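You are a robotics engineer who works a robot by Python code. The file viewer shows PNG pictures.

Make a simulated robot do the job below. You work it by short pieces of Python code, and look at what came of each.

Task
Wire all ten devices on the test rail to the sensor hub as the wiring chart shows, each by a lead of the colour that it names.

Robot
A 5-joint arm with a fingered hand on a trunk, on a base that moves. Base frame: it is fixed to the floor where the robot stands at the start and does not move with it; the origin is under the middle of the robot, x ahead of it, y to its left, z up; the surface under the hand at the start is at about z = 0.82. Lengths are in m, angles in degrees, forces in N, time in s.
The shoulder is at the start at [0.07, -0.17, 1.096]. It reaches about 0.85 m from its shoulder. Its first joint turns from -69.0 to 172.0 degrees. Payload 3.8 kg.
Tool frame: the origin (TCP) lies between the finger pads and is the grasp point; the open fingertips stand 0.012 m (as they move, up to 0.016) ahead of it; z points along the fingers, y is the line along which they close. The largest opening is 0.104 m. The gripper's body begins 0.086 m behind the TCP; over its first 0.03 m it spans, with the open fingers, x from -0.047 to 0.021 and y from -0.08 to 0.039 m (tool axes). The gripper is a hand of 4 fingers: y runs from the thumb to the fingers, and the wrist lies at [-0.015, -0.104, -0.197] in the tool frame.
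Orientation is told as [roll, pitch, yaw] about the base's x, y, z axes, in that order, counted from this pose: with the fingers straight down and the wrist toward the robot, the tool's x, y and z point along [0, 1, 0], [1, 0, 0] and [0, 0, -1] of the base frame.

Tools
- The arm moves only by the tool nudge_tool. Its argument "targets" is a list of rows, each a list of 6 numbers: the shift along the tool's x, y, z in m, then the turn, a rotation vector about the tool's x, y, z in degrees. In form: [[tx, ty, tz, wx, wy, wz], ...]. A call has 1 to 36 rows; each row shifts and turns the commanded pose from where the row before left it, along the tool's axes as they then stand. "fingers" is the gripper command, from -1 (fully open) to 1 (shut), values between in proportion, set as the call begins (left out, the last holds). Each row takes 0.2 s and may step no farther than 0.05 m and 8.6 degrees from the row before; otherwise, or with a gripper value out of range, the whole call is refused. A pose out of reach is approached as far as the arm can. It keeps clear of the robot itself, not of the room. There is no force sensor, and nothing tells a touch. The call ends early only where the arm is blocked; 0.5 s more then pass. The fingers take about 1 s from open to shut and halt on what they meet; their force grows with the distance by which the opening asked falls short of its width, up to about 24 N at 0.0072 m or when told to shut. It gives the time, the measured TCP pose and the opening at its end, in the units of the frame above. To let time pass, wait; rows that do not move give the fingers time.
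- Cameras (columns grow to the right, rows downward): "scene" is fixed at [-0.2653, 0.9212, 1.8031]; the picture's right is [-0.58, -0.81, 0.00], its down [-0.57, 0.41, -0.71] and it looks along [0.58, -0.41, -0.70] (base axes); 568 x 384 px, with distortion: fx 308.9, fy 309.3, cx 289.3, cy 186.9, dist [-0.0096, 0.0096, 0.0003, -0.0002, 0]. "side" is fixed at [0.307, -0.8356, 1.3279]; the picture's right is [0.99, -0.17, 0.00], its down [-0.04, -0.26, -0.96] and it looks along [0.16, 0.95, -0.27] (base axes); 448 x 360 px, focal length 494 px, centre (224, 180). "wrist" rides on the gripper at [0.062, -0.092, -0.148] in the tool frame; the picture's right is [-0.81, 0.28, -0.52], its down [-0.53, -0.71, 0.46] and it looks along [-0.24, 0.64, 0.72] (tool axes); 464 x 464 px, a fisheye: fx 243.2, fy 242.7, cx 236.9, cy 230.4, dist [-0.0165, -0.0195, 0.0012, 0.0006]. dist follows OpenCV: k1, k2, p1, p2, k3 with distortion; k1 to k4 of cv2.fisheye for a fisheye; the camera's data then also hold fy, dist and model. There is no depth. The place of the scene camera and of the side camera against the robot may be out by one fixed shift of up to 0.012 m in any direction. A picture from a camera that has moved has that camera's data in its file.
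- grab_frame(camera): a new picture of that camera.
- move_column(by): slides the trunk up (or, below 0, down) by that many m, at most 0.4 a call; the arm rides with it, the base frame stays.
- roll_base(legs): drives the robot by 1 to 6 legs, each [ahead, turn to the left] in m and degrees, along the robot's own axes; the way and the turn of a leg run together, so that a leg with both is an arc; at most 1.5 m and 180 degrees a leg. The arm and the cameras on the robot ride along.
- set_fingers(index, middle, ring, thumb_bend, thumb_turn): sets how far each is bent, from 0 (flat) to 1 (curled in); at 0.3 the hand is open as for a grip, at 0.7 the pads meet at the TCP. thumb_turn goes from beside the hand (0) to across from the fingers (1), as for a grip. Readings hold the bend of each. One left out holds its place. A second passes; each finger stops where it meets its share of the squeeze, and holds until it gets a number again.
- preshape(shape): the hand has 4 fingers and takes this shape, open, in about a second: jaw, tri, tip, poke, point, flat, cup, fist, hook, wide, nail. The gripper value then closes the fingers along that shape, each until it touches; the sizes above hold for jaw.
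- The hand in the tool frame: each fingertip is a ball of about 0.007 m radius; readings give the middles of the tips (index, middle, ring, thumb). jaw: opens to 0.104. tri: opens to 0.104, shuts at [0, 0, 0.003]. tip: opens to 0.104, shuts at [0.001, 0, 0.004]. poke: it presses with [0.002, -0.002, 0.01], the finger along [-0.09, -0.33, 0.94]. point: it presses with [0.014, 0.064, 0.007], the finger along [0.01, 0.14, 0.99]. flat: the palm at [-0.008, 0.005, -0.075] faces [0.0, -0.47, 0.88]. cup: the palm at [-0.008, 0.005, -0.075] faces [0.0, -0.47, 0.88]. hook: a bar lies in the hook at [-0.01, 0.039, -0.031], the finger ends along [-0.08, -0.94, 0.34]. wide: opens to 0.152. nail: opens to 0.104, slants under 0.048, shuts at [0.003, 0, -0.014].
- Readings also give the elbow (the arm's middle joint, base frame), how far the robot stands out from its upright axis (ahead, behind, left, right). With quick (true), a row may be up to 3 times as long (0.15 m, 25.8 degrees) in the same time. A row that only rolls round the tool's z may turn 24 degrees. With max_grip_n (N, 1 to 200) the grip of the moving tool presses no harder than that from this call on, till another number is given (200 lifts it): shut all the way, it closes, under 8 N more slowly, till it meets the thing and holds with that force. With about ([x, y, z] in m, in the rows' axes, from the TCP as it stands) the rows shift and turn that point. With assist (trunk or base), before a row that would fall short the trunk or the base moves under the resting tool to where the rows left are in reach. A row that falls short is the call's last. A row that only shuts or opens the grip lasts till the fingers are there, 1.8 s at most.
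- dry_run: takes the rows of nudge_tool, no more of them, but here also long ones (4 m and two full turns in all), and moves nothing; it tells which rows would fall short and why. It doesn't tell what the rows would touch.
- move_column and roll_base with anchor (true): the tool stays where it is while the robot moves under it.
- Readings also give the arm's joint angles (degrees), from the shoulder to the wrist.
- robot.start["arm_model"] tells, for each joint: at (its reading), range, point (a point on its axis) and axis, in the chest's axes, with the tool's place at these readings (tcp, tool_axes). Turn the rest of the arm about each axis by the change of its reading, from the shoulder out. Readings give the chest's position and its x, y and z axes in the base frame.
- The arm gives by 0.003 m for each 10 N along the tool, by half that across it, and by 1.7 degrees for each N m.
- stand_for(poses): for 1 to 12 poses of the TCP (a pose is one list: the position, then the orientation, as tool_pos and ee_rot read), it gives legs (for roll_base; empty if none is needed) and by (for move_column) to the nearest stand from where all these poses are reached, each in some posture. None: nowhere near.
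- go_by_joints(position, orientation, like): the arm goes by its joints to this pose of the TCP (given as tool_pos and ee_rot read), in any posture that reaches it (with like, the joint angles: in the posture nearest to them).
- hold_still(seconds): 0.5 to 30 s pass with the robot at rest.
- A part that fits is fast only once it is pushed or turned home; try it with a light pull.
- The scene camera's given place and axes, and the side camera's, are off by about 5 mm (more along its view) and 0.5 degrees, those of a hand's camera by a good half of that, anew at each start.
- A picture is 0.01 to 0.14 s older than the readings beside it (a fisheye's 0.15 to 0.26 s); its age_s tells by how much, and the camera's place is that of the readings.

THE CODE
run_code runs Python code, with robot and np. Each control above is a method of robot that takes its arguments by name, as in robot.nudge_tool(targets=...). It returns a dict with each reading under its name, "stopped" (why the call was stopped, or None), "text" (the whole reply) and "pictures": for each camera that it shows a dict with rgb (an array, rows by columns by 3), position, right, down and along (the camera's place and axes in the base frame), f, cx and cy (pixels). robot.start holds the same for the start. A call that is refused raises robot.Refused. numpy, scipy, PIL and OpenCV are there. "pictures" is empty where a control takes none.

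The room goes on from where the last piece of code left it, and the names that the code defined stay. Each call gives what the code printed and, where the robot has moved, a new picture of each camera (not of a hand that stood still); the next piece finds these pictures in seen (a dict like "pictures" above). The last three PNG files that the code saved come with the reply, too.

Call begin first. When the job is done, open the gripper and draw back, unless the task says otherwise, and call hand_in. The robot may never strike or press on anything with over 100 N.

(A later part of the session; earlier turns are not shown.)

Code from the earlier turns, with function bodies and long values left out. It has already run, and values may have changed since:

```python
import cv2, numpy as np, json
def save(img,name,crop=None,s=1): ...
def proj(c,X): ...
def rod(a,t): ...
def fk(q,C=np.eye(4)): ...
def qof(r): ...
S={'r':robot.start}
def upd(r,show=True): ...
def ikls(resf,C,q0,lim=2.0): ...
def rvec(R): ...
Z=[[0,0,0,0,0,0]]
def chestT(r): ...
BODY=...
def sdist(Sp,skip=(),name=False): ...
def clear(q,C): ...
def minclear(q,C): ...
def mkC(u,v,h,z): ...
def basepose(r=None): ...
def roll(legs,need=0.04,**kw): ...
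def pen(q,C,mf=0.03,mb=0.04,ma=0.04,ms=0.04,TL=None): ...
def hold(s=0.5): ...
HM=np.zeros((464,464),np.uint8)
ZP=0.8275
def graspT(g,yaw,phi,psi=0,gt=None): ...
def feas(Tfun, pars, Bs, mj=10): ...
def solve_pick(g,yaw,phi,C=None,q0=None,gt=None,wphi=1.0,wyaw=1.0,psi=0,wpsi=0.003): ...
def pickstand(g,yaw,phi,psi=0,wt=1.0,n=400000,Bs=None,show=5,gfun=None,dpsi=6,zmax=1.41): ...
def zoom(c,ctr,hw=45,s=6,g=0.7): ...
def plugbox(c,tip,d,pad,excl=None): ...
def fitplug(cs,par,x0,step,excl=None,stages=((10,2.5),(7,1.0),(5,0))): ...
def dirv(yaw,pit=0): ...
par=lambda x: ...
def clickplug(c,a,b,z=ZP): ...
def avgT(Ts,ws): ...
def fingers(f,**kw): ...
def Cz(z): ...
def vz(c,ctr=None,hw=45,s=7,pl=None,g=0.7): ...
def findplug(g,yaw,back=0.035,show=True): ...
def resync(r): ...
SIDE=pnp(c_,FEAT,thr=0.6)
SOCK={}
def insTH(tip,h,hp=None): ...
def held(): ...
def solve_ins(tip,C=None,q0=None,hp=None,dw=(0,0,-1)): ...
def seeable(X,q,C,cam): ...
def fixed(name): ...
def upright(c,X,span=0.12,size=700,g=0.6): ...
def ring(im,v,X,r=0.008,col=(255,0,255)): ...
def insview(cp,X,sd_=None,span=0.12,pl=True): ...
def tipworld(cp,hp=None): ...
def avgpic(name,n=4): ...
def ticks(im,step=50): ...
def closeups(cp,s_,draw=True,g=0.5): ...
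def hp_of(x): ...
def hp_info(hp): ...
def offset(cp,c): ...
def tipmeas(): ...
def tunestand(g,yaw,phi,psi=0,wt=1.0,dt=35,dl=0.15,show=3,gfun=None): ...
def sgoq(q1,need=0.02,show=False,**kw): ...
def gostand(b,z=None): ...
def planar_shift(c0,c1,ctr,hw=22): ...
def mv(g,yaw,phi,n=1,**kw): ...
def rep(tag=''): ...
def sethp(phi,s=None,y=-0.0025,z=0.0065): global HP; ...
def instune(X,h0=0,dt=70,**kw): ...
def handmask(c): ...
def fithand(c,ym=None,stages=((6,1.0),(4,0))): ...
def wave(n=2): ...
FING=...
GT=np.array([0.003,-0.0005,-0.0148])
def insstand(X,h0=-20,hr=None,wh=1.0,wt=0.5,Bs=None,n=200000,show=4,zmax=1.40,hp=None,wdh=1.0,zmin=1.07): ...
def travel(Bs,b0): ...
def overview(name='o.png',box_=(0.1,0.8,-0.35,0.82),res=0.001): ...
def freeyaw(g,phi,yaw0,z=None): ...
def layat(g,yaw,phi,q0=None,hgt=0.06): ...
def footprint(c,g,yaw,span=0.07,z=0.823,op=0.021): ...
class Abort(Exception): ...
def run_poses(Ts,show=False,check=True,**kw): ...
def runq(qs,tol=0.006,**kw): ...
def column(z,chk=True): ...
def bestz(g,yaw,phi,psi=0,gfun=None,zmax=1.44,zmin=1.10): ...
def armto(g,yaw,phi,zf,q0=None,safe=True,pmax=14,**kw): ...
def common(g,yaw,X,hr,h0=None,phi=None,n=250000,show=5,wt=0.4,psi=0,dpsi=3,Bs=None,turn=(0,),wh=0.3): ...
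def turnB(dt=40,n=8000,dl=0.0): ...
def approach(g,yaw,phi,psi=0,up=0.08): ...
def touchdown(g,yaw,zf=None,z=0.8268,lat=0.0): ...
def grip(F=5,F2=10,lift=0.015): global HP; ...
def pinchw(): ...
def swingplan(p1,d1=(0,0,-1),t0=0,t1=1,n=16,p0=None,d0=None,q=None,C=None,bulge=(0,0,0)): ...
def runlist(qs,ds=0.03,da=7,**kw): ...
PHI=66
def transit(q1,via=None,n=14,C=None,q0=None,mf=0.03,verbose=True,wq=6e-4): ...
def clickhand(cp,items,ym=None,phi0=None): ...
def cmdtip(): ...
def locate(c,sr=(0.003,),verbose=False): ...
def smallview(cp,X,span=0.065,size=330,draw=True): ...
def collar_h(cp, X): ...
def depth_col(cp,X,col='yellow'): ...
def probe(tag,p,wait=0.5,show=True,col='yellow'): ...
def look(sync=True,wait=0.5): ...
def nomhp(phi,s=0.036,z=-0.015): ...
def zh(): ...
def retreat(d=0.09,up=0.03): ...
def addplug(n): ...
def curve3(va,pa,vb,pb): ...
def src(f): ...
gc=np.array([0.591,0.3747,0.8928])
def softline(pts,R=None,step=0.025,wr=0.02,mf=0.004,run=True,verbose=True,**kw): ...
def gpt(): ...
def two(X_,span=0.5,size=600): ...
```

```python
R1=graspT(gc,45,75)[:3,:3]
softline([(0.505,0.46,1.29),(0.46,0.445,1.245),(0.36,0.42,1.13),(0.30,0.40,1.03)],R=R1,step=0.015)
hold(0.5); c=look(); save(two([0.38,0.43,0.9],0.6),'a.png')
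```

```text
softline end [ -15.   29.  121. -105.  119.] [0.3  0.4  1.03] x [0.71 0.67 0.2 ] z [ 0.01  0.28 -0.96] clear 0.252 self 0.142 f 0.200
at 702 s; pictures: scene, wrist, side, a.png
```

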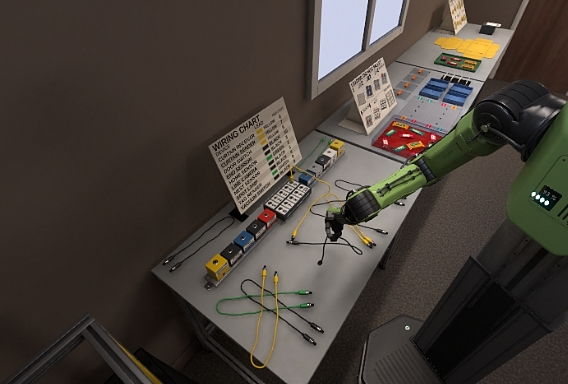

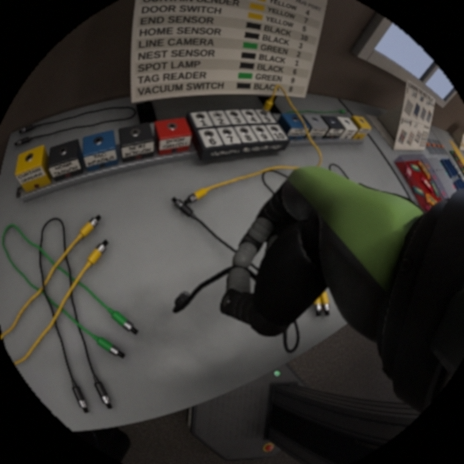

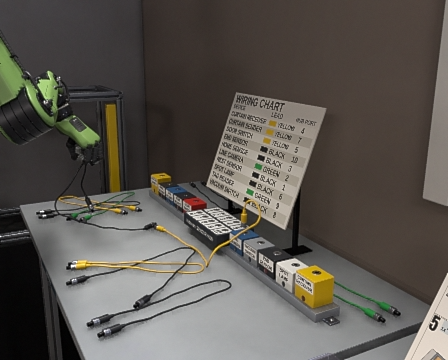

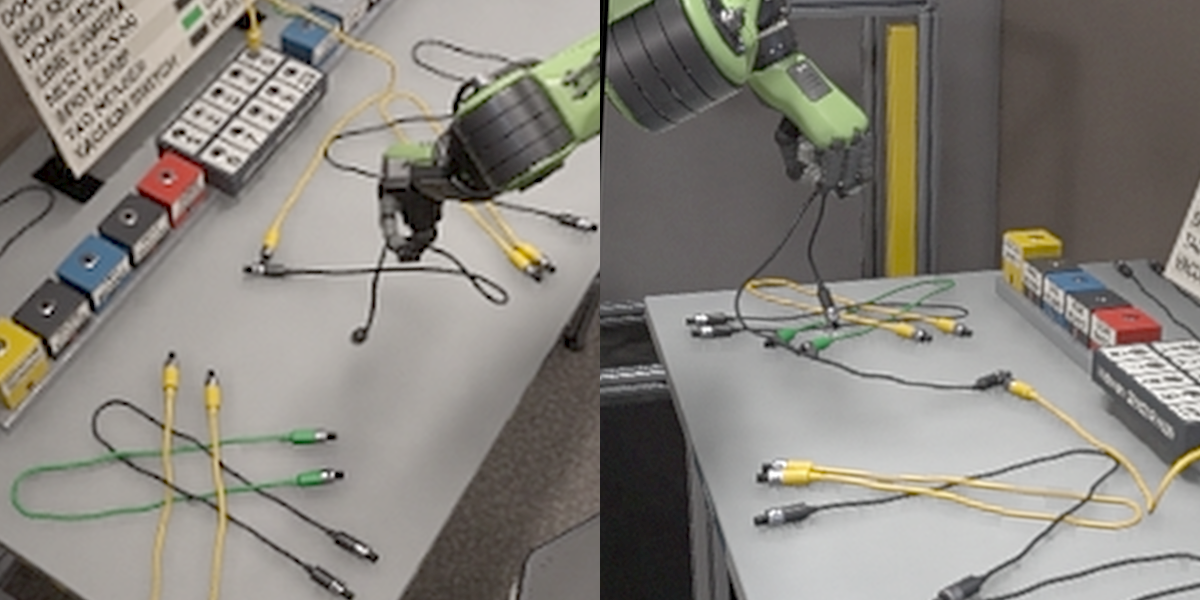

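```python
column(S['C'][2,3]-0.06,False)
softline([(0.305,0.40,0.955),(0.27,0.375,0.90),(0.245,0.36,0.86),(0.235,0.35,0.84)],R=R1,step=0.012)
hold(0.5); fingers(0.55); hold(0.5); column(S['C'][2,3]+0.06,False); softline([(0.26,0.36,1.0)])
c=look(); overview()
```

```text
softline end [-26.  21. 105. -81. 120.] [0.235 0.35  0.84 ] x [0.74 0.66 0.11] z [-0.14  0.32 -0.94] clear 0.061 self 0.106 f 0.005
open 0.0234 tips [[0.0023, 0.0188, -0.0137], [-0.0077, -0.0043, -0.0464]] [0.0026, -0.019, -0.0145]
softline end [ -25.   28.  123. -100.  123.] [0.26 0.36 1.  ] x [0.73 0.67 0.17] z [-0.03  0.28 -0.96] clear 0.139 self 0.112 f 0.169
at 713 s; pictures: scene, wrist, side, o.png
```

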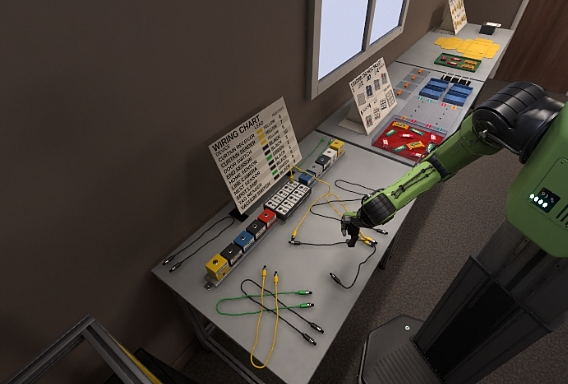

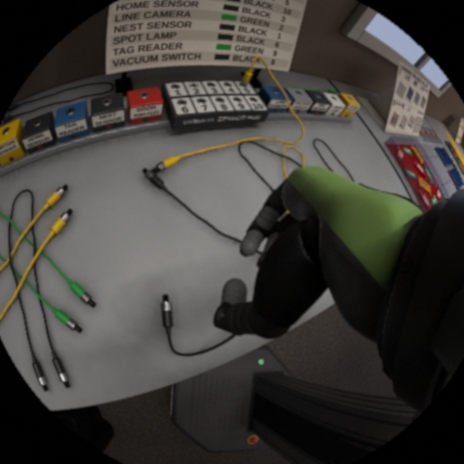

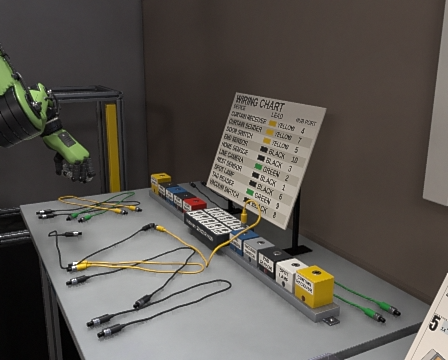

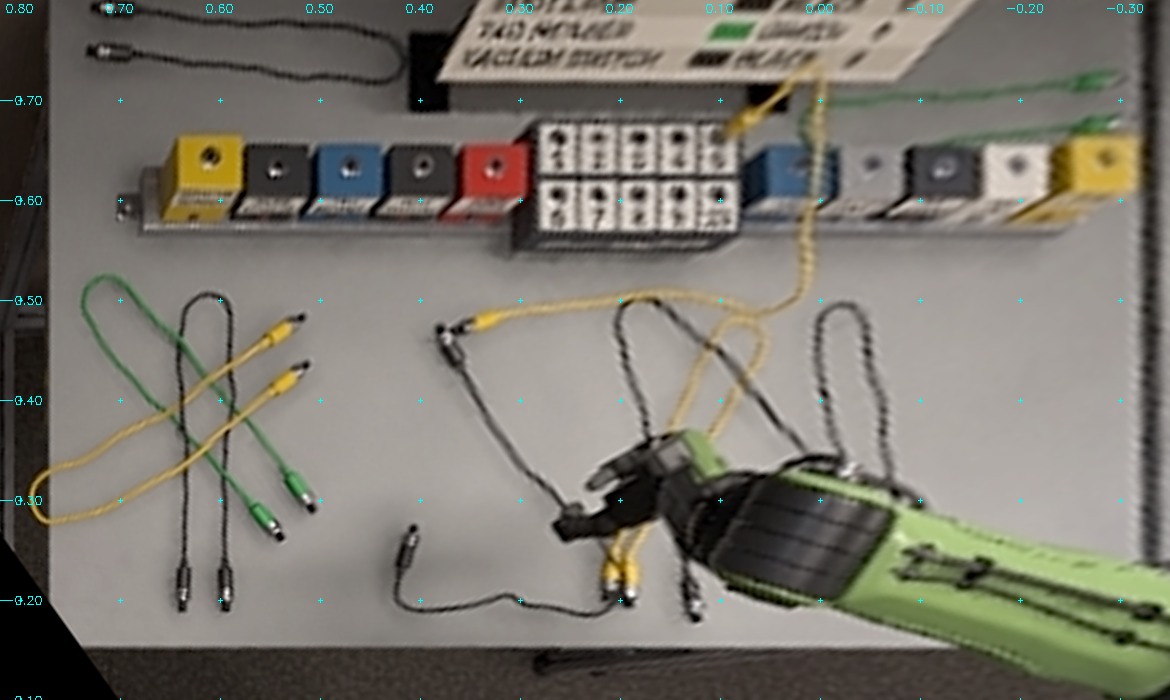

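```python
g=np.array([0.481,0.333,ZP]); yaw=104
x,e=fitplug([c],par,[g[0],g[1],yaw],[0.0004,0.0004,1.5],HM); print(x,e)
g=np.array([x[0],x[1],ZP]); yaw=x[2]
save(vz(c,proj(c,g),50,7,par(x)),'p.png')
X=SOCK['DOOR'] if 'DOOR' in SOCK else None; print(SOCK.keys(),X)
o=common(g,yaw,X,(-40,0),-20)
```

```text
[  0.4737   0.3483 121.3851] 14.318277694972723
dict_keys([1, 6, 2, 7, 3, 8, 4, 9, 5, 10, 'SENDER', 'HOME', 'TAG', 'NEST', 'DOOR', 'CAM', 'VAC', 'END', 'SPOT', 'RECV']) [0.6005 0.3619 0.8856]
base [-0.17 -0.02 88.49  1.23] psi -1.9 [-47.  85.  79. -10. 142.] | turn 0 z 1.12 h -24 dh -5.9 [ -7.  77.  81. -63.  16.] s -24.9
base [-0.23 -0.05 96.34  1.22] psi -1.9 [-48.  82.  57.   7. 145.] | turn 0 z 1.08 h -32 dh -2.2 [ 10.  75.  54. -57.   3.] s -24.2
base [-0.18  0.06 84.22  1.26] psi 0.4 [-47.  80.  78.  -4. 134.] | turn 0 z 1.12 h -35 dh -4.3 [ -8.  77.  85. -74.  19.] s -24.1
base [-0.27  0.06 87.93  1.21] psi 0.6 [-49.  84.  54.  17. 142.] | turn 0 z 1.12 h -32 dh -5.1 [  1.  75.  58. -50.   9.] s -23.9
base [-0.31  0.11 85.02  1.18] psi -0.7 [-47.  83.  45.  27. 138.] | turn 0 z 1.12 h -33 dh -5.7 [  3.  74.  51. -42.   7.] s -23.4
at 713 s; pictures: p.png
```

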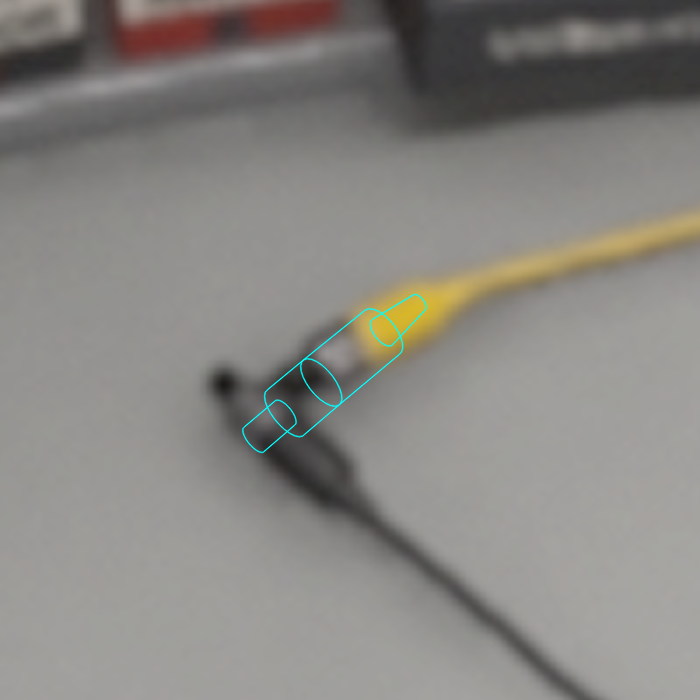

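```python
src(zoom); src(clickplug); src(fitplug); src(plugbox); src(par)
im,f_,fi_=zoom(c,proj(c,g),50,7)
x=clickplug(c,fi_(np.array([287,392.])),fi_(np.array([470,290.]))); print(x)
```

```text
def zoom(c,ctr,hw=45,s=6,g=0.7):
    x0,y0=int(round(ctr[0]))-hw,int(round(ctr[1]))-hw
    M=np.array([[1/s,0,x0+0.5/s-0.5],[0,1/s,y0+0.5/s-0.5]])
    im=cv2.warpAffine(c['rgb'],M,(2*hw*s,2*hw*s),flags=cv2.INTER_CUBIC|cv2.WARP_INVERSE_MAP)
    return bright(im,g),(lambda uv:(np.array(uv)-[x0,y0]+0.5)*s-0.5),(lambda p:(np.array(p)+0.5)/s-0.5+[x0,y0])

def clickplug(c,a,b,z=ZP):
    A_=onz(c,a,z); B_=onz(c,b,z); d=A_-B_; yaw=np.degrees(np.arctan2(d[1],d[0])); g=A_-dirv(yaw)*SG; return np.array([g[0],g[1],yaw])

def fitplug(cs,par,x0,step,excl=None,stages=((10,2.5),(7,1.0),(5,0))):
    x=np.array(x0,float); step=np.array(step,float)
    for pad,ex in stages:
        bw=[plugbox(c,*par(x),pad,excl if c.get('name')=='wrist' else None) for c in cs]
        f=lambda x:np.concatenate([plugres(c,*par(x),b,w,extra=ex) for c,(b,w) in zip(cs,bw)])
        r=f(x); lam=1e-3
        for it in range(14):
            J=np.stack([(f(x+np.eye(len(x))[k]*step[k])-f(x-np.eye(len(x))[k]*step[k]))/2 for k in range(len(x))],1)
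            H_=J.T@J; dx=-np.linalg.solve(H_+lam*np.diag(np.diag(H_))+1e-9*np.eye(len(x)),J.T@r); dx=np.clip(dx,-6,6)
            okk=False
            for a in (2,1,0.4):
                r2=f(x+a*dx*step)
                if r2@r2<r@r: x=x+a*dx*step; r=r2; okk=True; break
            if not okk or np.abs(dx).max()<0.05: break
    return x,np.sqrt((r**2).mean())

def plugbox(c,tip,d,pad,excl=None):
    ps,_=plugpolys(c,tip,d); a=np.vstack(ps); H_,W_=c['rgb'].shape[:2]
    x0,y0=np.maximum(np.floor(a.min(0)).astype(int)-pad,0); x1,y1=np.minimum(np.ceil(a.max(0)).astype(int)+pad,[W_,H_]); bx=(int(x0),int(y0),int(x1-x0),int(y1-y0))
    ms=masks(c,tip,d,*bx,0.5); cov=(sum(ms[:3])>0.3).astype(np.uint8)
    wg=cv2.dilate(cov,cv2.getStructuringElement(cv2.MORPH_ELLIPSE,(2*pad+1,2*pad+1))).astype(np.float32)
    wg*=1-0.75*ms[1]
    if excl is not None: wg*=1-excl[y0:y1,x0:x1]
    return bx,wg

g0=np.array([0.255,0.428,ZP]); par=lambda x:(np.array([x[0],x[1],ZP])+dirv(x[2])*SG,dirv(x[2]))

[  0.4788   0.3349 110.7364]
at 713 s; pictures: none, as the robot has not moved
```

```python
g=np.array([x[0],x[1],ZP]); yaw=x[2]
o=common(g,yaw,X,(-40,0),-22,wt=0.6)
for r in o: print(clear(r[5:10],mkC(*r[:4])))
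o2=common(g,yaw,X,(-40,0),-22,wt=0.6,psi=-8)
for r in o2: print(clear(r[5:10],mkC(*r[:4])))
```

```text
base [-0.2   0.18 66.33  1.22] psi -2.2 [-46.  86.  89. -12. 135.] | turn 0 z 1.08 h -28 dh -4.8 [  6.  69.  95. -65.  -4.] s -24.5
base [-0.17  0.06 81.74  1.25] psi -0.9 [-48.  82.  86. -18. 143.] | turn 0 z 1.08 h -33 dh -3.0 [  2.  74.  88. -75.   7.] s -24.1
base [-0.19  0.2  66.78  1.25] psi -0.8 [-46.  81.  88. -10. 130.] | turn 0 z 1.08 h -34 dh -4.4 [  0.  74.  99. -72.   5.] s -24.0
base [-0.19  0.11 76.84  1.25] psi -1.2 [-46.  81.  84. -13. 138.] | turn 0 z 1.08 h -34 dh -3.4 [  2.  74.  89. -73.   6.] s -23.9
base [-0.17  0.26 57.    1.22] psi -1.8 [-45.  86.  96. -12. 128.] | turn 0 z 1.08 h -28 dh -5.6 [  4.  66. 106. -67.  -6.] s -22.5
{'f': (np.float64(0.0003454265050623689), 'table'), 'b': (np.float64(0.007990081006074217), 'hub'), 'a': (np.float64(0.11468568108709352), 'table'), 's': np.float64(0.28415823720146566)}
{'f': (np.float64(2.315073991549562e-05), 'table'), 'b': (np.float64(0.0067917101234006155), 'hub'), 'a': (np.float64(0.11721949462339319), 'table'), 's': np.float64(0.2822147501502168)}
{'f': (np.float64(-1.1838640544930591e-05), 'table'), 'b': (np.float64(0.006769621389193948), 'hub'), 'a': (np.float64(0.11729896279793182), 'table'), 's': np.float64(0.28127341214993967)}
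{'f': (np.float64(7.006570774065798e-05), 'table'), 'b': (np.float64(0.007061502348899698), 'hub'), 'a': (np.float64(0.11665262852142565), 'table'), 's': np.float64(0.28131808205949366)}
{'f': (np.float64(0.00020290403651185892), 'table'), 'b': (np.float64(0.0075836239133072365), 'hub'), 'a': (np.float64(0.11552151076025817), 'table'), 's': np.float64(0.2841054724528447)}
base [-0.22  0.06 77.15  1.2 ] psi -9.0 [-41.  85.  85. -19. 137.] | turn 0 z 1.08 h -22 dh -3.8 [ 13.  66.  80. -57. -10.] s -27.6
base [-0.09  0.38 36.93  1.2 ] psi -7.9 [-41.  82. 111. -14. 108.] | turn 0 z 1.32 h -9 dh -0.1 [ -7.  36.  90. -12. -40.] s -27.5
base [-0.09  0.38 36.93  1.2 ] psi -7.9 [-41.  82. 111. -14. 108.] | turn 0 z 1.28 h -9 dh -0.8 [ -8.  41.  98. -18. -35.] s -27.5
base [-0.09  0.46 31.62  1.2 ] psi -9.1 [-41.  82. 104.  -3. 104.] | turn 0 z 1.32 h -15 dh -0.2 [ -6.  37.  88. -11. -39.] s -27.5
base [-0.09  0.46 31.62  1.2 ] psi -9.1 [-41.  82. 104.  -3. 104.] | turn 0 z 1.28 h -15 dh -0.9 [ -7.  41.  96. -17. -35.] s -27.4
{'f': (np.float64(-0.0036886078155952615), 'table'), 'b': (np.float64(0.014082665778516135), 'hub'), 'a': (np.float64(0.10062523452892723), 'table'), 's': np.float64(0.2837054366182884)}
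{'f': (np.float64(-0.002973824300651122), 'table'), 'b': (np.float64(0.013133547456485636), 'hub'), 'a': (np.float64(0.10313229964837421), 'table'), 's': np.float64(0.28218102642316634)}
{'f': (np.float64(-0.002973824300651122), 'table'), 'b': (np.float64(0.013133547456485636), 'hub'), 'a': (np.float64(0.10313229964837421), 'table'), 's': np.float64(0.28218102642316634)}
{'f': (np.float64(-0.0037885454638767954), 'table'), 'b': (np.float64(0.014210433589511687), 'hub'), 'a': (np.float64(0.10038952159215984), 'table'), 's': np.float64(0.28204068713078273)}
{'f': (np.float64(-0.0037885454638767954), 'table'), 'b': (np.float64(0.014210433589511687), 'hub'), 'a': (np.float64(0.10038952159215984), 'table'), 's': np.float64(0.28204068713078273)}
at 713 s; pictures: none, as the robot has not moved
```

```python
b=o[0].copy(); BI=b
gostand(b); fingers(0.47)
zf=approach(g,yaw,PHI,-2)
g1,yaw1=findplug(g,yaw)
print((g1-g)*1000,yaw1-yaw, clear(S['q'],S['C']))
```

```text
legs [[0.0, 13.123], [-0.104, 0.0], [0.0, -8.351]] clear 0.084 free 0.162 end [-0.1991  0.1802 66.3301]
t 720.1 stop None tcp [0.2423 0.6479 1.2995] open 0.0234 q [ 20.4  10.  124.9 -70.2  -0.2] chest [-0.1993  0.1779  1.4795] hd 66.56
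open 0.0274 tips [[0.0019, 0.0199, -0.0143], [-0.0077, -0.0043, -0.0464]] [0.0038, -0.0215, -0.015]
z 1.224 psi -4.0 [-43.  84.  89. -13. 131.]
Traceback (most recent call last):
  File "code100", line 3, in <module>
    zf=approach(g,yaw,PHI,-2)
  File "code65", line 5, in approach
    armto(g-0.035*dirv(yaw),yaw,phi,zf,q0,pmax=25); column(zf+0.04,False)
                                                    ~~~~~~^^^^^^^^^^^^^^^
  File "code62", line 32, in column
    if min(cl['f'][0],cl['b'][0],cl['a'][0])<(0.02 if chk else 0.0) or min(cl['b'][0],cl['a'][0])<0.012: raise Abort('column clearance %s'%cl)
                                                                                                         ^^^^^^^^^^^^^^^^^^^^^^^^^^^^^^^^^^^^^
Abort: column clearance {'f': (np.float64(-0.006095149916486513), 'hub'), 'b': (np.float64(0.02089612934718789), 'hub'), 'a': (np.float64(0.14074698695340027), 'hub'), 's': np.float64(0.2793462967968058)}
at 727 s; pictures: scene, wrist, side
```

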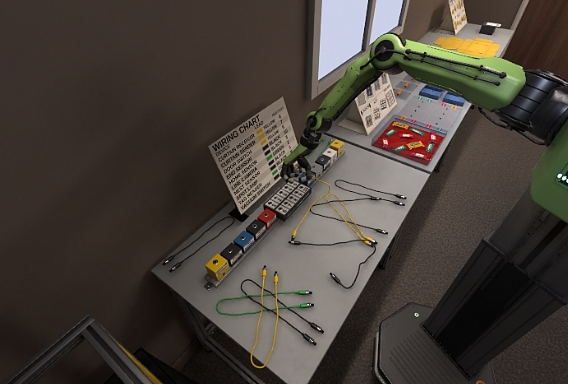

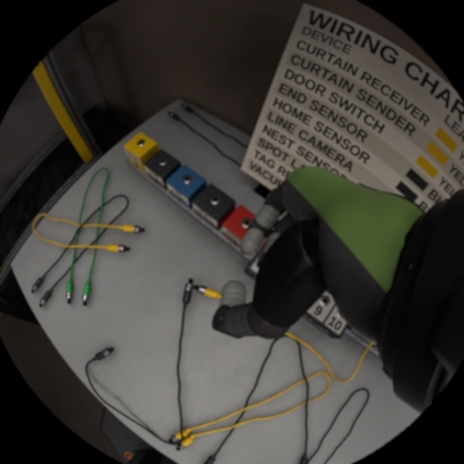

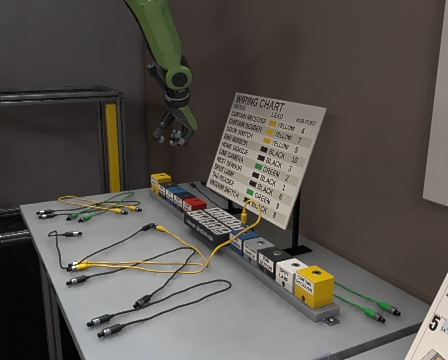

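```python
np.set_printoptions(linewidth=200)
print(FING); print(BODY); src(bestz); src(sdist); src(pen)
```

```text
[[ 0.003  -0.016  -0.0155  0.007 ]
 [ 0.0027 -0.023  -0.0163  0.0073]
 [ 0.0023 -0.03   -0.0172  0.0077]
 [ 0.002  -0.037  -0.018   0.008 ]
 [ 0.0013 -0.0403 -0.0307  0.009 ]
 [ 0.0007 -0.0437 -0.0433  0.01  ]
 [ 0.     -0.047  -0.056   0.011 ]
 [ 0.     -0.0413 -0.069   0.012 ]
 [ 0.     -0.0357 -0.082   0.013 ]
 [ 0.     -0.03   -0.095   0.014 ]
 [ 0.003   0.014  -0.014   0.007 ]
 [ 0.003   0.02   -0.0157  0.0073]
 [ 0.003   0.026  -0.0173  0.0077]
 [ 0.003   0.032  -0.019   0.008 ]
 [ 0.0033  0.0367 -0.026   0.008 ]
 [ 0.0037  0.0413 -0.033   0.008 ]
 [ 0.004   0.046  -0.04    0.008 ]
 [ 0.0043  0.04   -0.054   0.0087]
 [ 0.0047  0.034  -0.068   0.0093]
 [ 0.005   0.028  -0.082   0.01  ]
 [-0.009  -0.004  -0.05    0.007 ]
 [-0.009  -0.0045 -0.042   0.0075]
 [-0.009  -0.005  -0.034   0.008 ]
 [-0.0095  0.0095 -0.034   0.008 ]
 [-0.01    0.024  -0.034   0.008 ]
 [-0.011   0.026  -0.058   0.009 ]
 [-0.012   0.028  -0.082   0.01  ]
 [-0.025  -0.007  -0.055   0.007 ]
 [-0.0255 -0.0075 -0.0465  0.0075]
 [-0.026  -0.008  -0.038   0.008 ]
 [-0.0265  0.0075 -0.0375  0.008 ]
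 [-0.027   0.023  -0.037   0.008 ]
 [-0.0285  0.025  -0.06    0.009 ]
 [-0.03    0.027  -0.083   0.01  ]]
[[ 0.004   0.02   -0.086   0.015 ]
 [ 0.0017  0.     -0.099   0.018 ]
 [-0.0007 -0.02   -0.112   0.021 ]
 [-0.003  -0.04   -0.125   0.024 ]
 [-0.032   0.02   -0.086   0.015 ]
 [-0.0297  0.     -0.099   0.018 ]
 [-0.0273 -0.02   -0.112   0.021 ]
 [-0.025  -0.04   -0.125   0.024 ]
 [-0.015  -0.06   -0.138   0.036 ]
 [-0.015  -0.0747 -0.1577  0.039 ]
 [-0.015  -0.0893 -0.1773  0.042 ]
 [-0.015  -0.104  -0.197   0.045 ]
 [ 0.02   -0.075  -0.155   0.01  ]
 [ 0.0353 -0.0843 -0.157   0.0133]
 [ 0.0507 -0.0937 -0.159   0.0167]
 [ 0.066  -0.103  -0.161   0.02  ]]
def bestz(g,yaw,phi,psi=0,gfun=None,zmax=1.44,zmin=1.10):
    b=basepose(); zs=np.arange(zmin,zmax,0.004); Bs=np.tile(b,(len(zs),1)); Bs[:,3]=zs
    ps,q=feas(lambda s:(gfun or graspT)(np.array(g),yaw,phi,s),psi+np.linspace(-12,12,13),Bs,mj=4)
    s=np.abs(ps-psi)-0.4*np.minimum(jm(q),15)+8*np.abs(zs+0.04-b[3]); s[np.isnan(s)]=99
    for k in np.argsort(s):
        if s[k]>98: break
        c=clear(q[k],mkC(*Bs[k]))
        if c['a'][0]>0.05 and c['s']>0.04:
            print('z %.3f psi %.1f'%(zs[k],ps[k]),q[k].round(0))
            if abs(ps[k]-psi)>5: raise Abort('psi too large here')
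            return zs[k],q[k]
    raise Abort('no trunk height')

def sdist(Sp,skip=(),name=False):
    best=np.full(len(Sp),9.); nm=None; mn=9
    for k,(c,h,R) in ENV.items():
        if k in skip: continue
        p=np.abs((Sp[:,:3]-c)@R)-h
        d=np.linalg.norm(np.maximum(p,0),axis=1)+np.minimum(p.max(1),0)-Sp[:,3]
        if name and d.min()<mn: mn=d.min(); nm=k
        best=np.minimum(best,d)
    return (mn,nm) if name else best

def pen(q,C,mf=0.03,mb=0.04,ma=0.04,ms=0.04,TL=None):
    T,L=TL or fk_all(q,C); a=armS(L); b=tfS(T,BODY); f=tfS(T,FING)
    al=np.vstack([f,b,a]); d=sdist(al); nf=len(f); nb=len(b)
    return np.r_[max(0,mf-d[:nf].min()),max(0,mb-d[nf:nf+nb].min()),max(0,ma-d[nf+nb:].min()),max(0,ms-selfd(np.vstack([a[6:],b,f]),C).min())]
at 727 s; pictures: none, as the robot has not moved
```

```python
def approach(g,yaw,phi,psi=0,up=0.08,off=(0,0,0),back=0.035,hov=0.04):
    zf,q0=bestz(g,yaw,phi,psi); zt=min(zf+up,1.484)
    if zt>S['C'][2,3]: column(zt)
    armto(g-back*dirv(yaw)+np.array(off),yaw,phi,zf,q0,pmax=25); column(zf+hov,False)
    return zf
zf=approach(g,yaw,PHI,0,off=(-0.018,0,0),back=0.028)
g1,yaw1=findplug(g,yaw)
print((g1-g)*1000,yaw1-yaw, clear(S['q'],S['C']))
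```

```text
z 1.224 psi -4.2 [-43.  83.  89. -13. 130.]
plug [  0.4806   0.3367 110.4027] rms 7.8
[1.7604 1.8191 0.    ] -0.33367807666759575 {'f': (np.float64(0.009988535173728282), 'hub'), 'b': (np.float64(0.017656211554441414), 'hub'), 'a': (np.float64(0.14274971481486326), 'hub'), 's': np.float64(0.2774896162950634)}
at 731 s; pictures: scene, wrist, side, p.png
```

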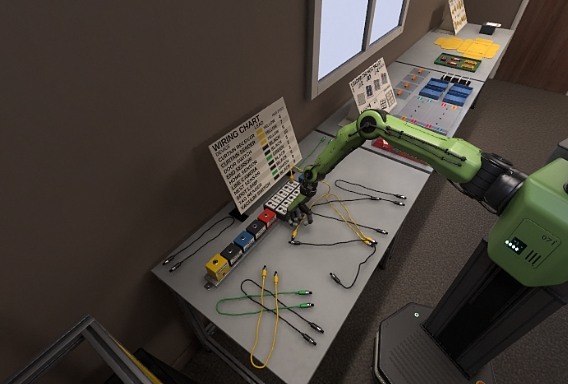

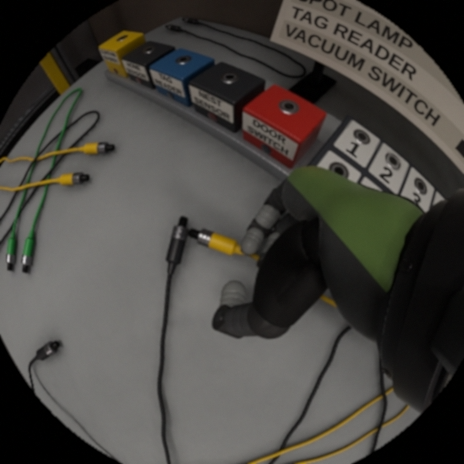

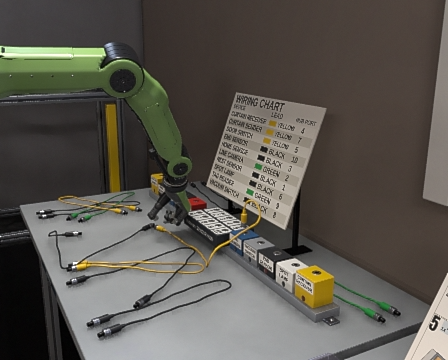

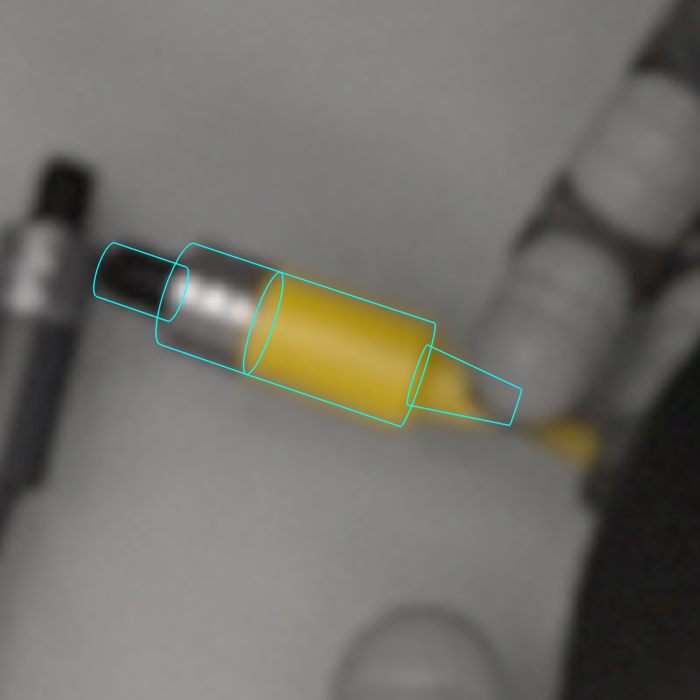

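```python
for dy,dp,dz_ in [(0,0,0),(3,0,0),(-3,0,0),(0,3,0),(0,-3,0),(0,0,0.02),(0,0,-0.02)]:
    q,T,e,cs=solve_pick(g1,yaw1+dy,PHI+dp,C=Cz(zf+dz_),q0=S['q']); print(dy,dp,dz_,q.round(0),e.round(1),{k:(round(v[0],3) if k!='s' else round(v,3)) for k,v in clear(q,Cz(zf+dz_)).items()})
```

```text
0 0 0 [-62. 105.  80.   5. 161.] [14.4  1.5 -1. ] {'f': np.float64(-0.006), 'b': np.float64(-0.006), 'a': np.float64(0.115), 's': np.float64(0.277)}
3 0 0 [-62. 106.  79.   7. 160.] [14.7  2.6 -1.7] {'f': np.float64(-0.008), 'b': np.float64(-0.008), 'a': np.float64(0.115), 's': np.float64(0.276)}
-3 0 0 [-61. 104.  81.   3. 163.] [14.1  0.5 -0.3] {'f': np.float64(-0.005), 'b': np.float64(-0.004), 'a': np.float64(0.116), 's': np.float64(0.277)}
0 3 0 [-64. 108.  77.  10. 163.] [17.4 -0.2  0.1] {'f': np.float64(-0.009), 'b': np.float64(-0.009), 'a': np.float64(0.113), 's': np.float64(0.274)}
0 -3 0 [-62. 105.  80.   5. 163.] [15.2  3.4 -2.2] {'f': np.float64(-0.005), 'b': np.float64(-0.005), 'a': np.float64(0.115), 's': np.float64(0.277)}
0 0 0.02 [-64. 107.  87. -13. 160.] [ 6.3  8.1 -4.4] {'f': np.float64(0.004), 'b': np.float64(0.012), 'a': np.float64(0.141), 's': np.float64(0.275)}
0 0 -0.02 [-64. 109.  70.  25. 168.] [25.5 -1.6  0.8] {'f': np.float64(-0.014), 'b': np.float64(-0.015), 'a': np.float64(0.1), 's': np.float64(0.274)}
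at 731 s; pictures: none, as the robot has not moved
```

```python
print(S['q'].round(1), gpt(), basepose())
for z_ in [1.20,1.224,1.25,1.28]:
  for wp in (0.1,0.4):
    q,T,e,cs=solve_pick(g1,yaw1,PHI,C=Cz(z_),q0=np.array([-43,83,89,-13,130.]),wpsi=wp); print(z_,wp,q.round(0),e.round(1),round(cs,2),{k:(round(float(v[0]),3) if k!='s' else round(float(v),3)) for k,v in clear(q,Cz(z_)).items()})
o=pickstand(g1,yaw1,PHI,-1.5,Bs=turnB(25,20000,0.0),dpsi=2)
```

```text
[-64.1 104.4  72.1  22.2 163.4] [0.4701 0.3089 0.8681] [-0.1995  0.1791 66.5502  1.2665]
1.2 0.1 [-58. 103.  73.  20. 160.] [19.3 -4.1  3.5] 3.21 {'f': -0.013, 'b': -0.014, 'a': 0.096, 's': 0.278}
1.2 0.4 [-46.  90.  78.  12. 138.] [ 4.7 -7.   9.7] 8.55 {'f': -0.009, 'b': -0.01, 'a': 0.088, 's': 0.285}
1.224 0.1 [-41.  82.  89. -14. 128.] [-5.4 -0.3  0. ] 0.15 {'f': -0.001, 'b': 0.009, 'a': 0.108, 's': 0.282}
1.224 0.4 [-42.  82.  88. -11. 131.] [-3.6 -3.  -0.6] 1.57 {'f': -0.0, 'b': 0.007, 'a': 0.107, 's': 0.282}
1.25 0.1 [-32.  68.  86. -15. 111.] [-10.9  -0.4  -0.2] 0.61 {'f': -0.005, 'b': 0.014, 'a': 0.096, 's': 0.264}
1.25 0.4 [-32.  68.  85. -12. 117.] [-8.5 -5.6 -2.8] 7.57 {'f': -0.003, 'b': 0.012, 'a': 0.092, 's': 0.263}
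1.28 0.1 [-25.  59.  81. -13. 100.] [-13.2  -0.3  -0.5] 0.89 {'f': -0.006, 'b': 0.017, 'a': 0.09, 's': 0.244}
1.28 0.4 [-26.  59.  81. -13. 107.] [-10.7  -4.7  -5.3] 11.49 {'f': -0.005, 'b': 0.017, 'a': 0.089, 's': 0.243}
[[ -0.2    0.18  72.21   1.27  -1.35 -44.06  76.13  80.9   -8.   128.84 -21.39   0.12   0.01]
 [ -0.2    0.18  72.93   1.27  -1.37 -43.56  74.57  79.71  -7.44 127.72 -21.38   0.12   0.01]
 [ -0.2    0.18  71.34   1.26  -1.73 -44.02  77.3   82.22  -8.86 129.2  -21.38   0.12   0.01]
 [ -0.2    0.18  73.75   1.28  -1.59 -42.62  72.43  78.17  -6.83 125.92 -21.31   0.12   0.01]
 [ -0.2    0.18  73.06   1.27  -1.26 -43.64  74.51  79.53  -7.29 127.81 -21.26   0.12   0.01]]
at 731 s; pictures: none, as the robot has not moved
```

```python
d=list(solve_pick.__defaults__); d[-1]=0.04; solve_pick.__defaults__=tuple(d); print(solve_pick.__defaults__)
column(1.40)
qn=o[0][5:10]; sgoq(qn,0.04)
roll([[0,o[0][2]-basepose()[2]]])
zf=approach(g1,yaw1,PHI,0,off=(-0.016,0,0),back=0.025)
print(S['q'].round(0))
g1,yaw1=findplug(g1,yaw1)
print(solve_pick(g1,yaw1,PHI,C=Cz(zf),q0=S['q'])[0::2])
```

```text
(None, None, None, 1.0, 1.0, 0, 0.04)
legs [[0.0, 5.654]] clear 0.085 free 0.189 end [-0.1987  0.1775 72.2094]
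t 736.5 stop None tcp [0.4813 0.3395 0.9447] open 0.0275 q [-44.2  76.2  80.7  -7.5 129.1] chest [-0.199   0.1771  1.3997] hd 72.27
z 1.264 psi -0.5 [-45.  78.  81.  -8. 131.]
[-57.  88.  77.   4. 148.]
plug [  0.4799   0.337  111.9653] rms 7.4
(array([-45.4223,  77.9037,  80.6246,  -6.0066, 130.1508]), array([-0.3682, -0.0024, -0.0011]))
at 740 s; pictures: scene, wrist, side, p.png
```

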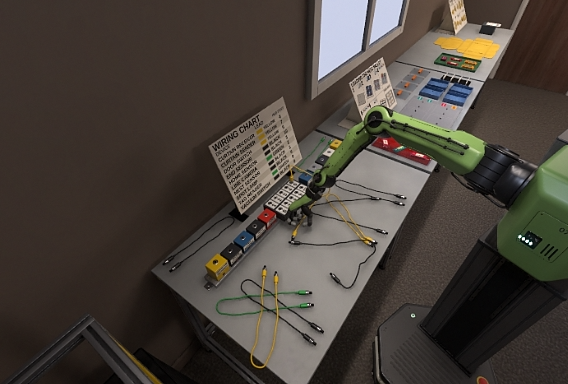

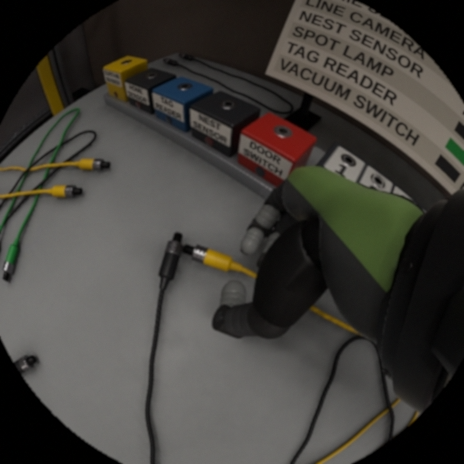

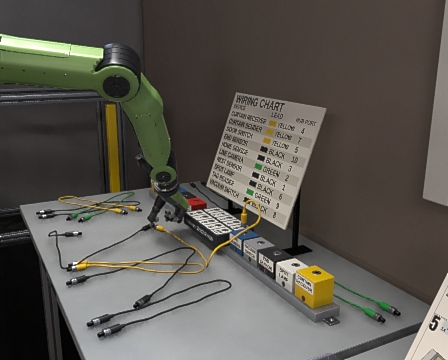

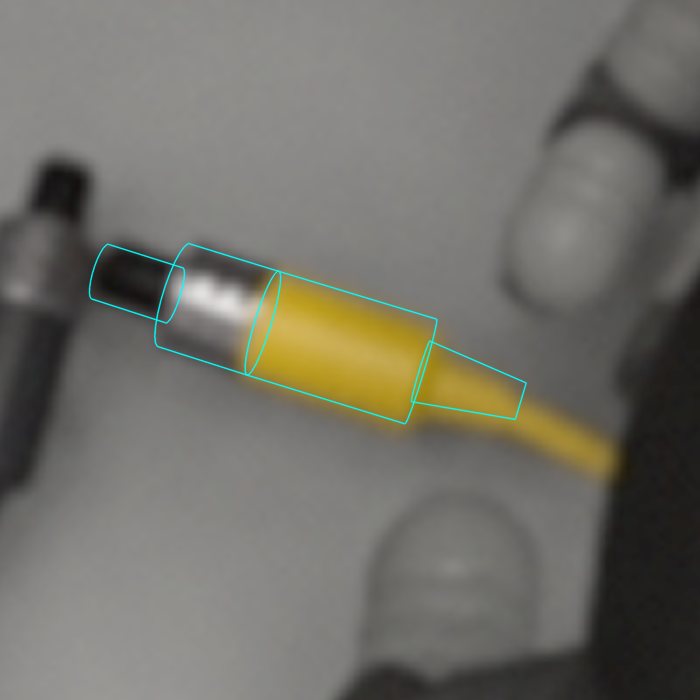

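```python
def column(z,chk=True,mb=0.012):
    z=min(z,1.484); dz=z-S['C'][2,3]
    if abs(dz)<0.0005: return
    b=basepose(); Cn=mkC(*b[:3],z); cl=clear(qof(S['r']),Cn)
    if dz<0:
        if min(cl['f'][0],cl['b'][0],cl['a'][0])<(0.02 if chk else 0.0) or cl['a'][0]<0.012 or cl['b'][0]<(0.012 if chk else 0.005): raise Abort('column clearance %s'%cl)
    d=dz
    while abs(d)>1e-6:
        s=float(np.clip(d,-0.39,0.39)); r=robot.move_column(by=s); d-=s
        if r['stopped']: resync(r); raise Abort('COLUMN '+str(r['stopped']))
    upd(r,False); S['C']=S['C'].copy(); S['C'][2,3]+=dz; S['Tc']=S['Tc'].copy(); S['Tc'][2,3]+=dz
    S['C']=avgT([S['C'],chestT(r)],[1,1])
g2,yaw2=touchdown(g1,yaw1)
im=grip(5,12); save(im,'a.png')
```

```text
z 1.264 psi -0.1 [-46.  78.  81.  -6. 131.]
refit [ 0.3 -0.6] 0.2 rms 10.0
psi -4.0 tips [0.8298 0.8287] lag [ 0.1 -0.5  2.5]
open 0.0111 tips [[0.0031, 0.0112, -0.0139], [-0.008, -0.0038, -0.0514]] [0.0049, -0.0142, -0.0164]
hand fit tip [ 0.0314 -0.0014  0.0024] phi 63.4 skew 0.0 pinch at s=0.0340 y=-0.0014 z=-0.0128 rms 9.6 tips z -0.0128 -0.0151 sep 0.0264
opening 0.0087
at 748 s; pictures: scene, wrist, side, a.png
```

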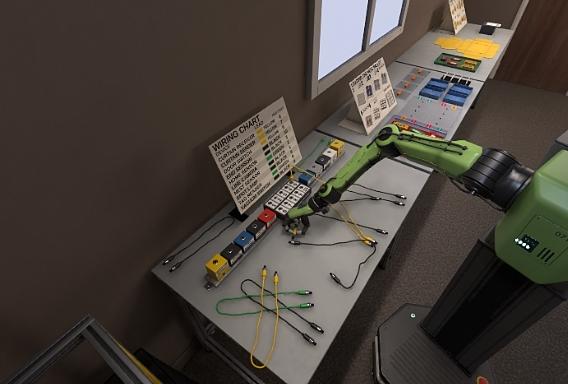

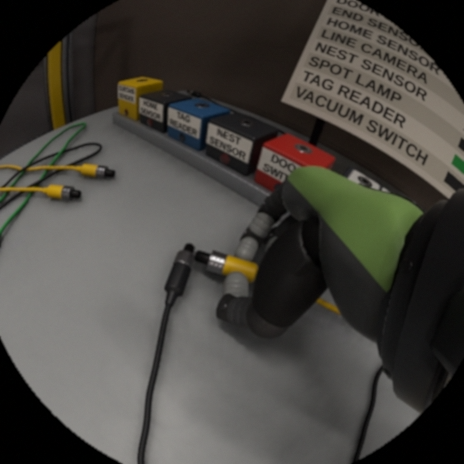

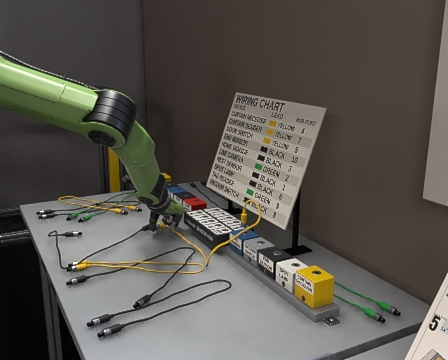

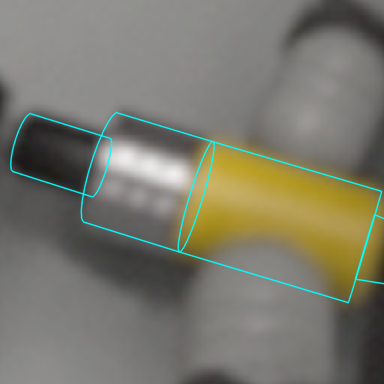

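```python
def inszs(X,zs=np.arange(1.06,1.44,0.02),hr=(-60,20),show=True):
    b=basepose(); Bs=np.tile(b,(len(zs),1)); Bs[:,3]=zs
    hs,q=feas(lambda h:insTH(X+[0,0,-0.01],h),np.arange(hr[0],hr[1]+1,4),Bs,mj=5); h2,_=feas(lambda h:insTH(X+[0,0,0.03],h),np.arange(hr[0]-15,hr[1]+16,4),Bs,mj=5); out=[]
    for z,h,qq,hh in zip(zs,hs,q,h2):
        if np.isnan(h): continue
        C=mkC(*b[:3],z); cl=clear(qq,C); sv=seeable(X+[0,0,-0.006],qq,C,SIDE); out.append(np.r_[z,h,hh-h,qq])
        if show: print('z %.2f h %.0f dh %.1f'%(z,h,hh-h),qq.round(0),'f %.3f %s b %.3f a %.3f s %.3f side %.3f'%(cl['f'][0],cl['f'][1],cl['b'][0],cl['a'][0],cl['s'],sv))
    return np.array(out)
column(S['C'][2,3]+0.06,False); column(1.40,False)
oz=inszs(X)
```

```text
z 1.06 h -49 dh -1.0 [ 16.  67.  89. -86.  -1.] f 0.016 railL b 0.039 a 0.058 s 0.263 side 0.019
z 1.08 h -47 dh -1.8 [ 13.  67.  89. -84.   1.] f 0.016 railL b 0.039 a 0.074 s 0.262 side 0.018
z 1.10 h -46 dh -2.6 [  9.  67.  88. -81.   4.] f 0.016 railL b 0.039 a 0.091 s 0.262 side 0.018
z 1.12 h -44 dh -3.6 [  6.  67.  88. -78.   6.] f 0.015 railL b 0.039 a 0.108 s 0.262 side 0.018
z 1.14 h -41 dh -4.8 [  1.  68.  88. -73.   9.] f 0.016 railL b 0.039 a 0.128 s 0.263 side 0.017
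z 1.16 h -37 dh -6.6 [ -3.  69.  88. -68.  13.] f 0.016 railL b 0.040 a 0.139 s 0.265 side 0.015
z 1.18 h -31 dh -10.2 [-12.  73.  89. -60.  19.] f 0.016 railL b 0.041 a 0.139 s 0.271 side 0.013
z 1.30 h 20 dh 8.7 [-16.  63.  54.  23.  -6.] f 0.015 railL b 0.052 a 0.096 s 0.254 side 0.018
z 1.32 h 16 dh 8.3 [-13.  60.  53.  19.  -9.] f 0.015 railL b 0.052 a 0.100 s 0.245 side 0.018
z 1.34 h 12 dh 7.4 [ -9.  56.  51.  17. -12.] f 0.015 railL b 0.052 a 0.104 s 0.236 side 0.017
z 1.36 h 9 dh 6.4 [ -6.  53.  47.  16. -15.] f 0.015 railL b 0.051 a 0.107 s 0.226 side 0.016
z 1.38 h 7 dh 5.4 [ -1.  50.  42.  17. -19.] f 0.015 railL b 0.051 a 0.110 s 0.215 side 0.015
z 1.40 h 4 dh 5.0 [  4.  47.  35.  19. -22.] f 0.015 railL b 0.051 a 0.112 s 0.205 side 0.015
at 751 s; pictures: scene, wrist, side
```

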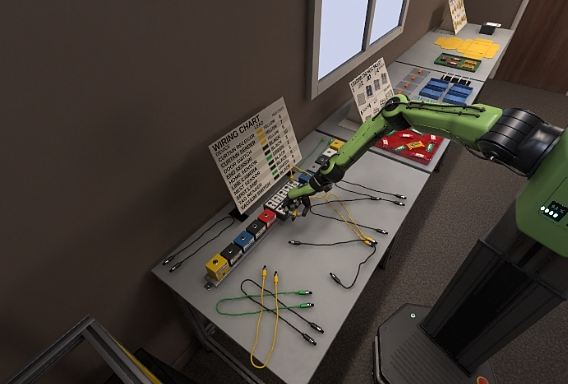

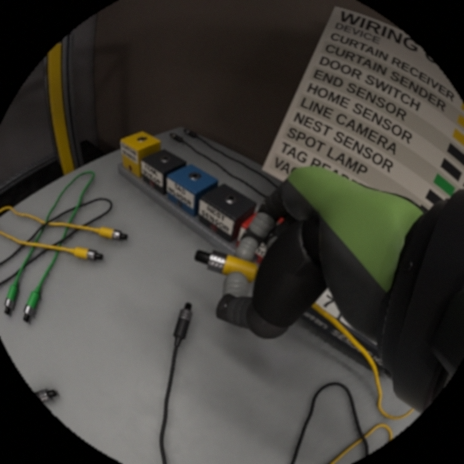

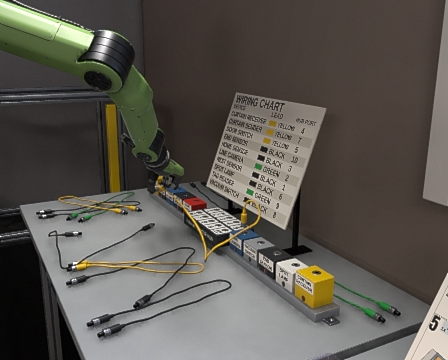

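```python
qi=oz[-1][3:]
q=qi.copy(); path=[]
for p in [X+[0,0,0.03],X+[0.01,0,0.08],X+[0.03,-0.01,0.14],X+[0.05,-0.02,0.2]]:
    q=solve_ins(p,q0=q); T=fk(q,S['C']); path.append(q); print(p.round(3),q.round(0),'h %.0f'%np.degrees(np.arctan2(T[1,2],T[0,2])),minclear(q,S['C']).round(3))
qs,cl=transit(path[-1],via=[(0.53,0.33,1.05)])
```

```text
[0.6   0.362 0.916] [ -5.  53.  47.  16. -15.] h 9 0.055
[0.61  0.362 0.966] [-12.  61.  54.  17.  -7.] h 14 0.071
[0.631 0.352 1.026] [-17.  70.  52.  26.   1.] h 20 0.07
[0.651 0.342 1.086] [-20.  78.  46.  37.   7.] h 25 0.07
   [-44.  80.  74.   6. 106.] [0.5  0.34 0.98] d [-0.7  0.7 -0.2] z [-0.1  0.2 -1. ]
   [-41.  83.  62.  31.  84.] [0.52 0.33 1.02] d [-0.8  0.3 -0.4] z [ 0.   0.2 -1. ]
   [-36.  83.  54.  40.  60.] [0.56 0.34 1.06] d [-0.7  0.1 -0.7] z [ 0.3  0.3 -0.9]
   [-29.  82.  50.  40.  34.] [0.6  0.34 1.09] d [-0.4  0.  -0.9] z [ 0.6  0.3 -0.7]
   [-20.  78.  46.  37.   7.] [0.65 0.34 1.12] d [ 0.  0. -1.] z [ 0.8  0.4 -0.4]
   [-20.  78.  46.  37.   7.] [0.65 0.34 1.12] d [ 0.  0. -1.] z [ 0.8  0.4 -0.4]
transit clear 0.070 self 0.273
at 751 s; pictures: none, as the robot has not moved
```

```python
robot.nudge_tool(targets=Z,fingers=1.0,max_grip_n=13)
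runlist(qs,ds=0.02,da=6); column(1.484,False); c=look(); print(S['r']['opening']); HP,im=fithand(c)
save(np.hstack([two([0.6,0.25,1.05],0.6,500),cv2.resize(im,(500,500))]),'a.png')
```

```text
0.0077
hand fit tip [ 0.0328 -0.0012  0.0001] phi 72.0 skew 0.0 pinch at s=0.0335 y=-0.0012 z=-0.0102 rms 3.6 tips z -0.0128 -0.0149 sep 0.0260
at 761 s; pictures: scene, wrist, side, a.png
```

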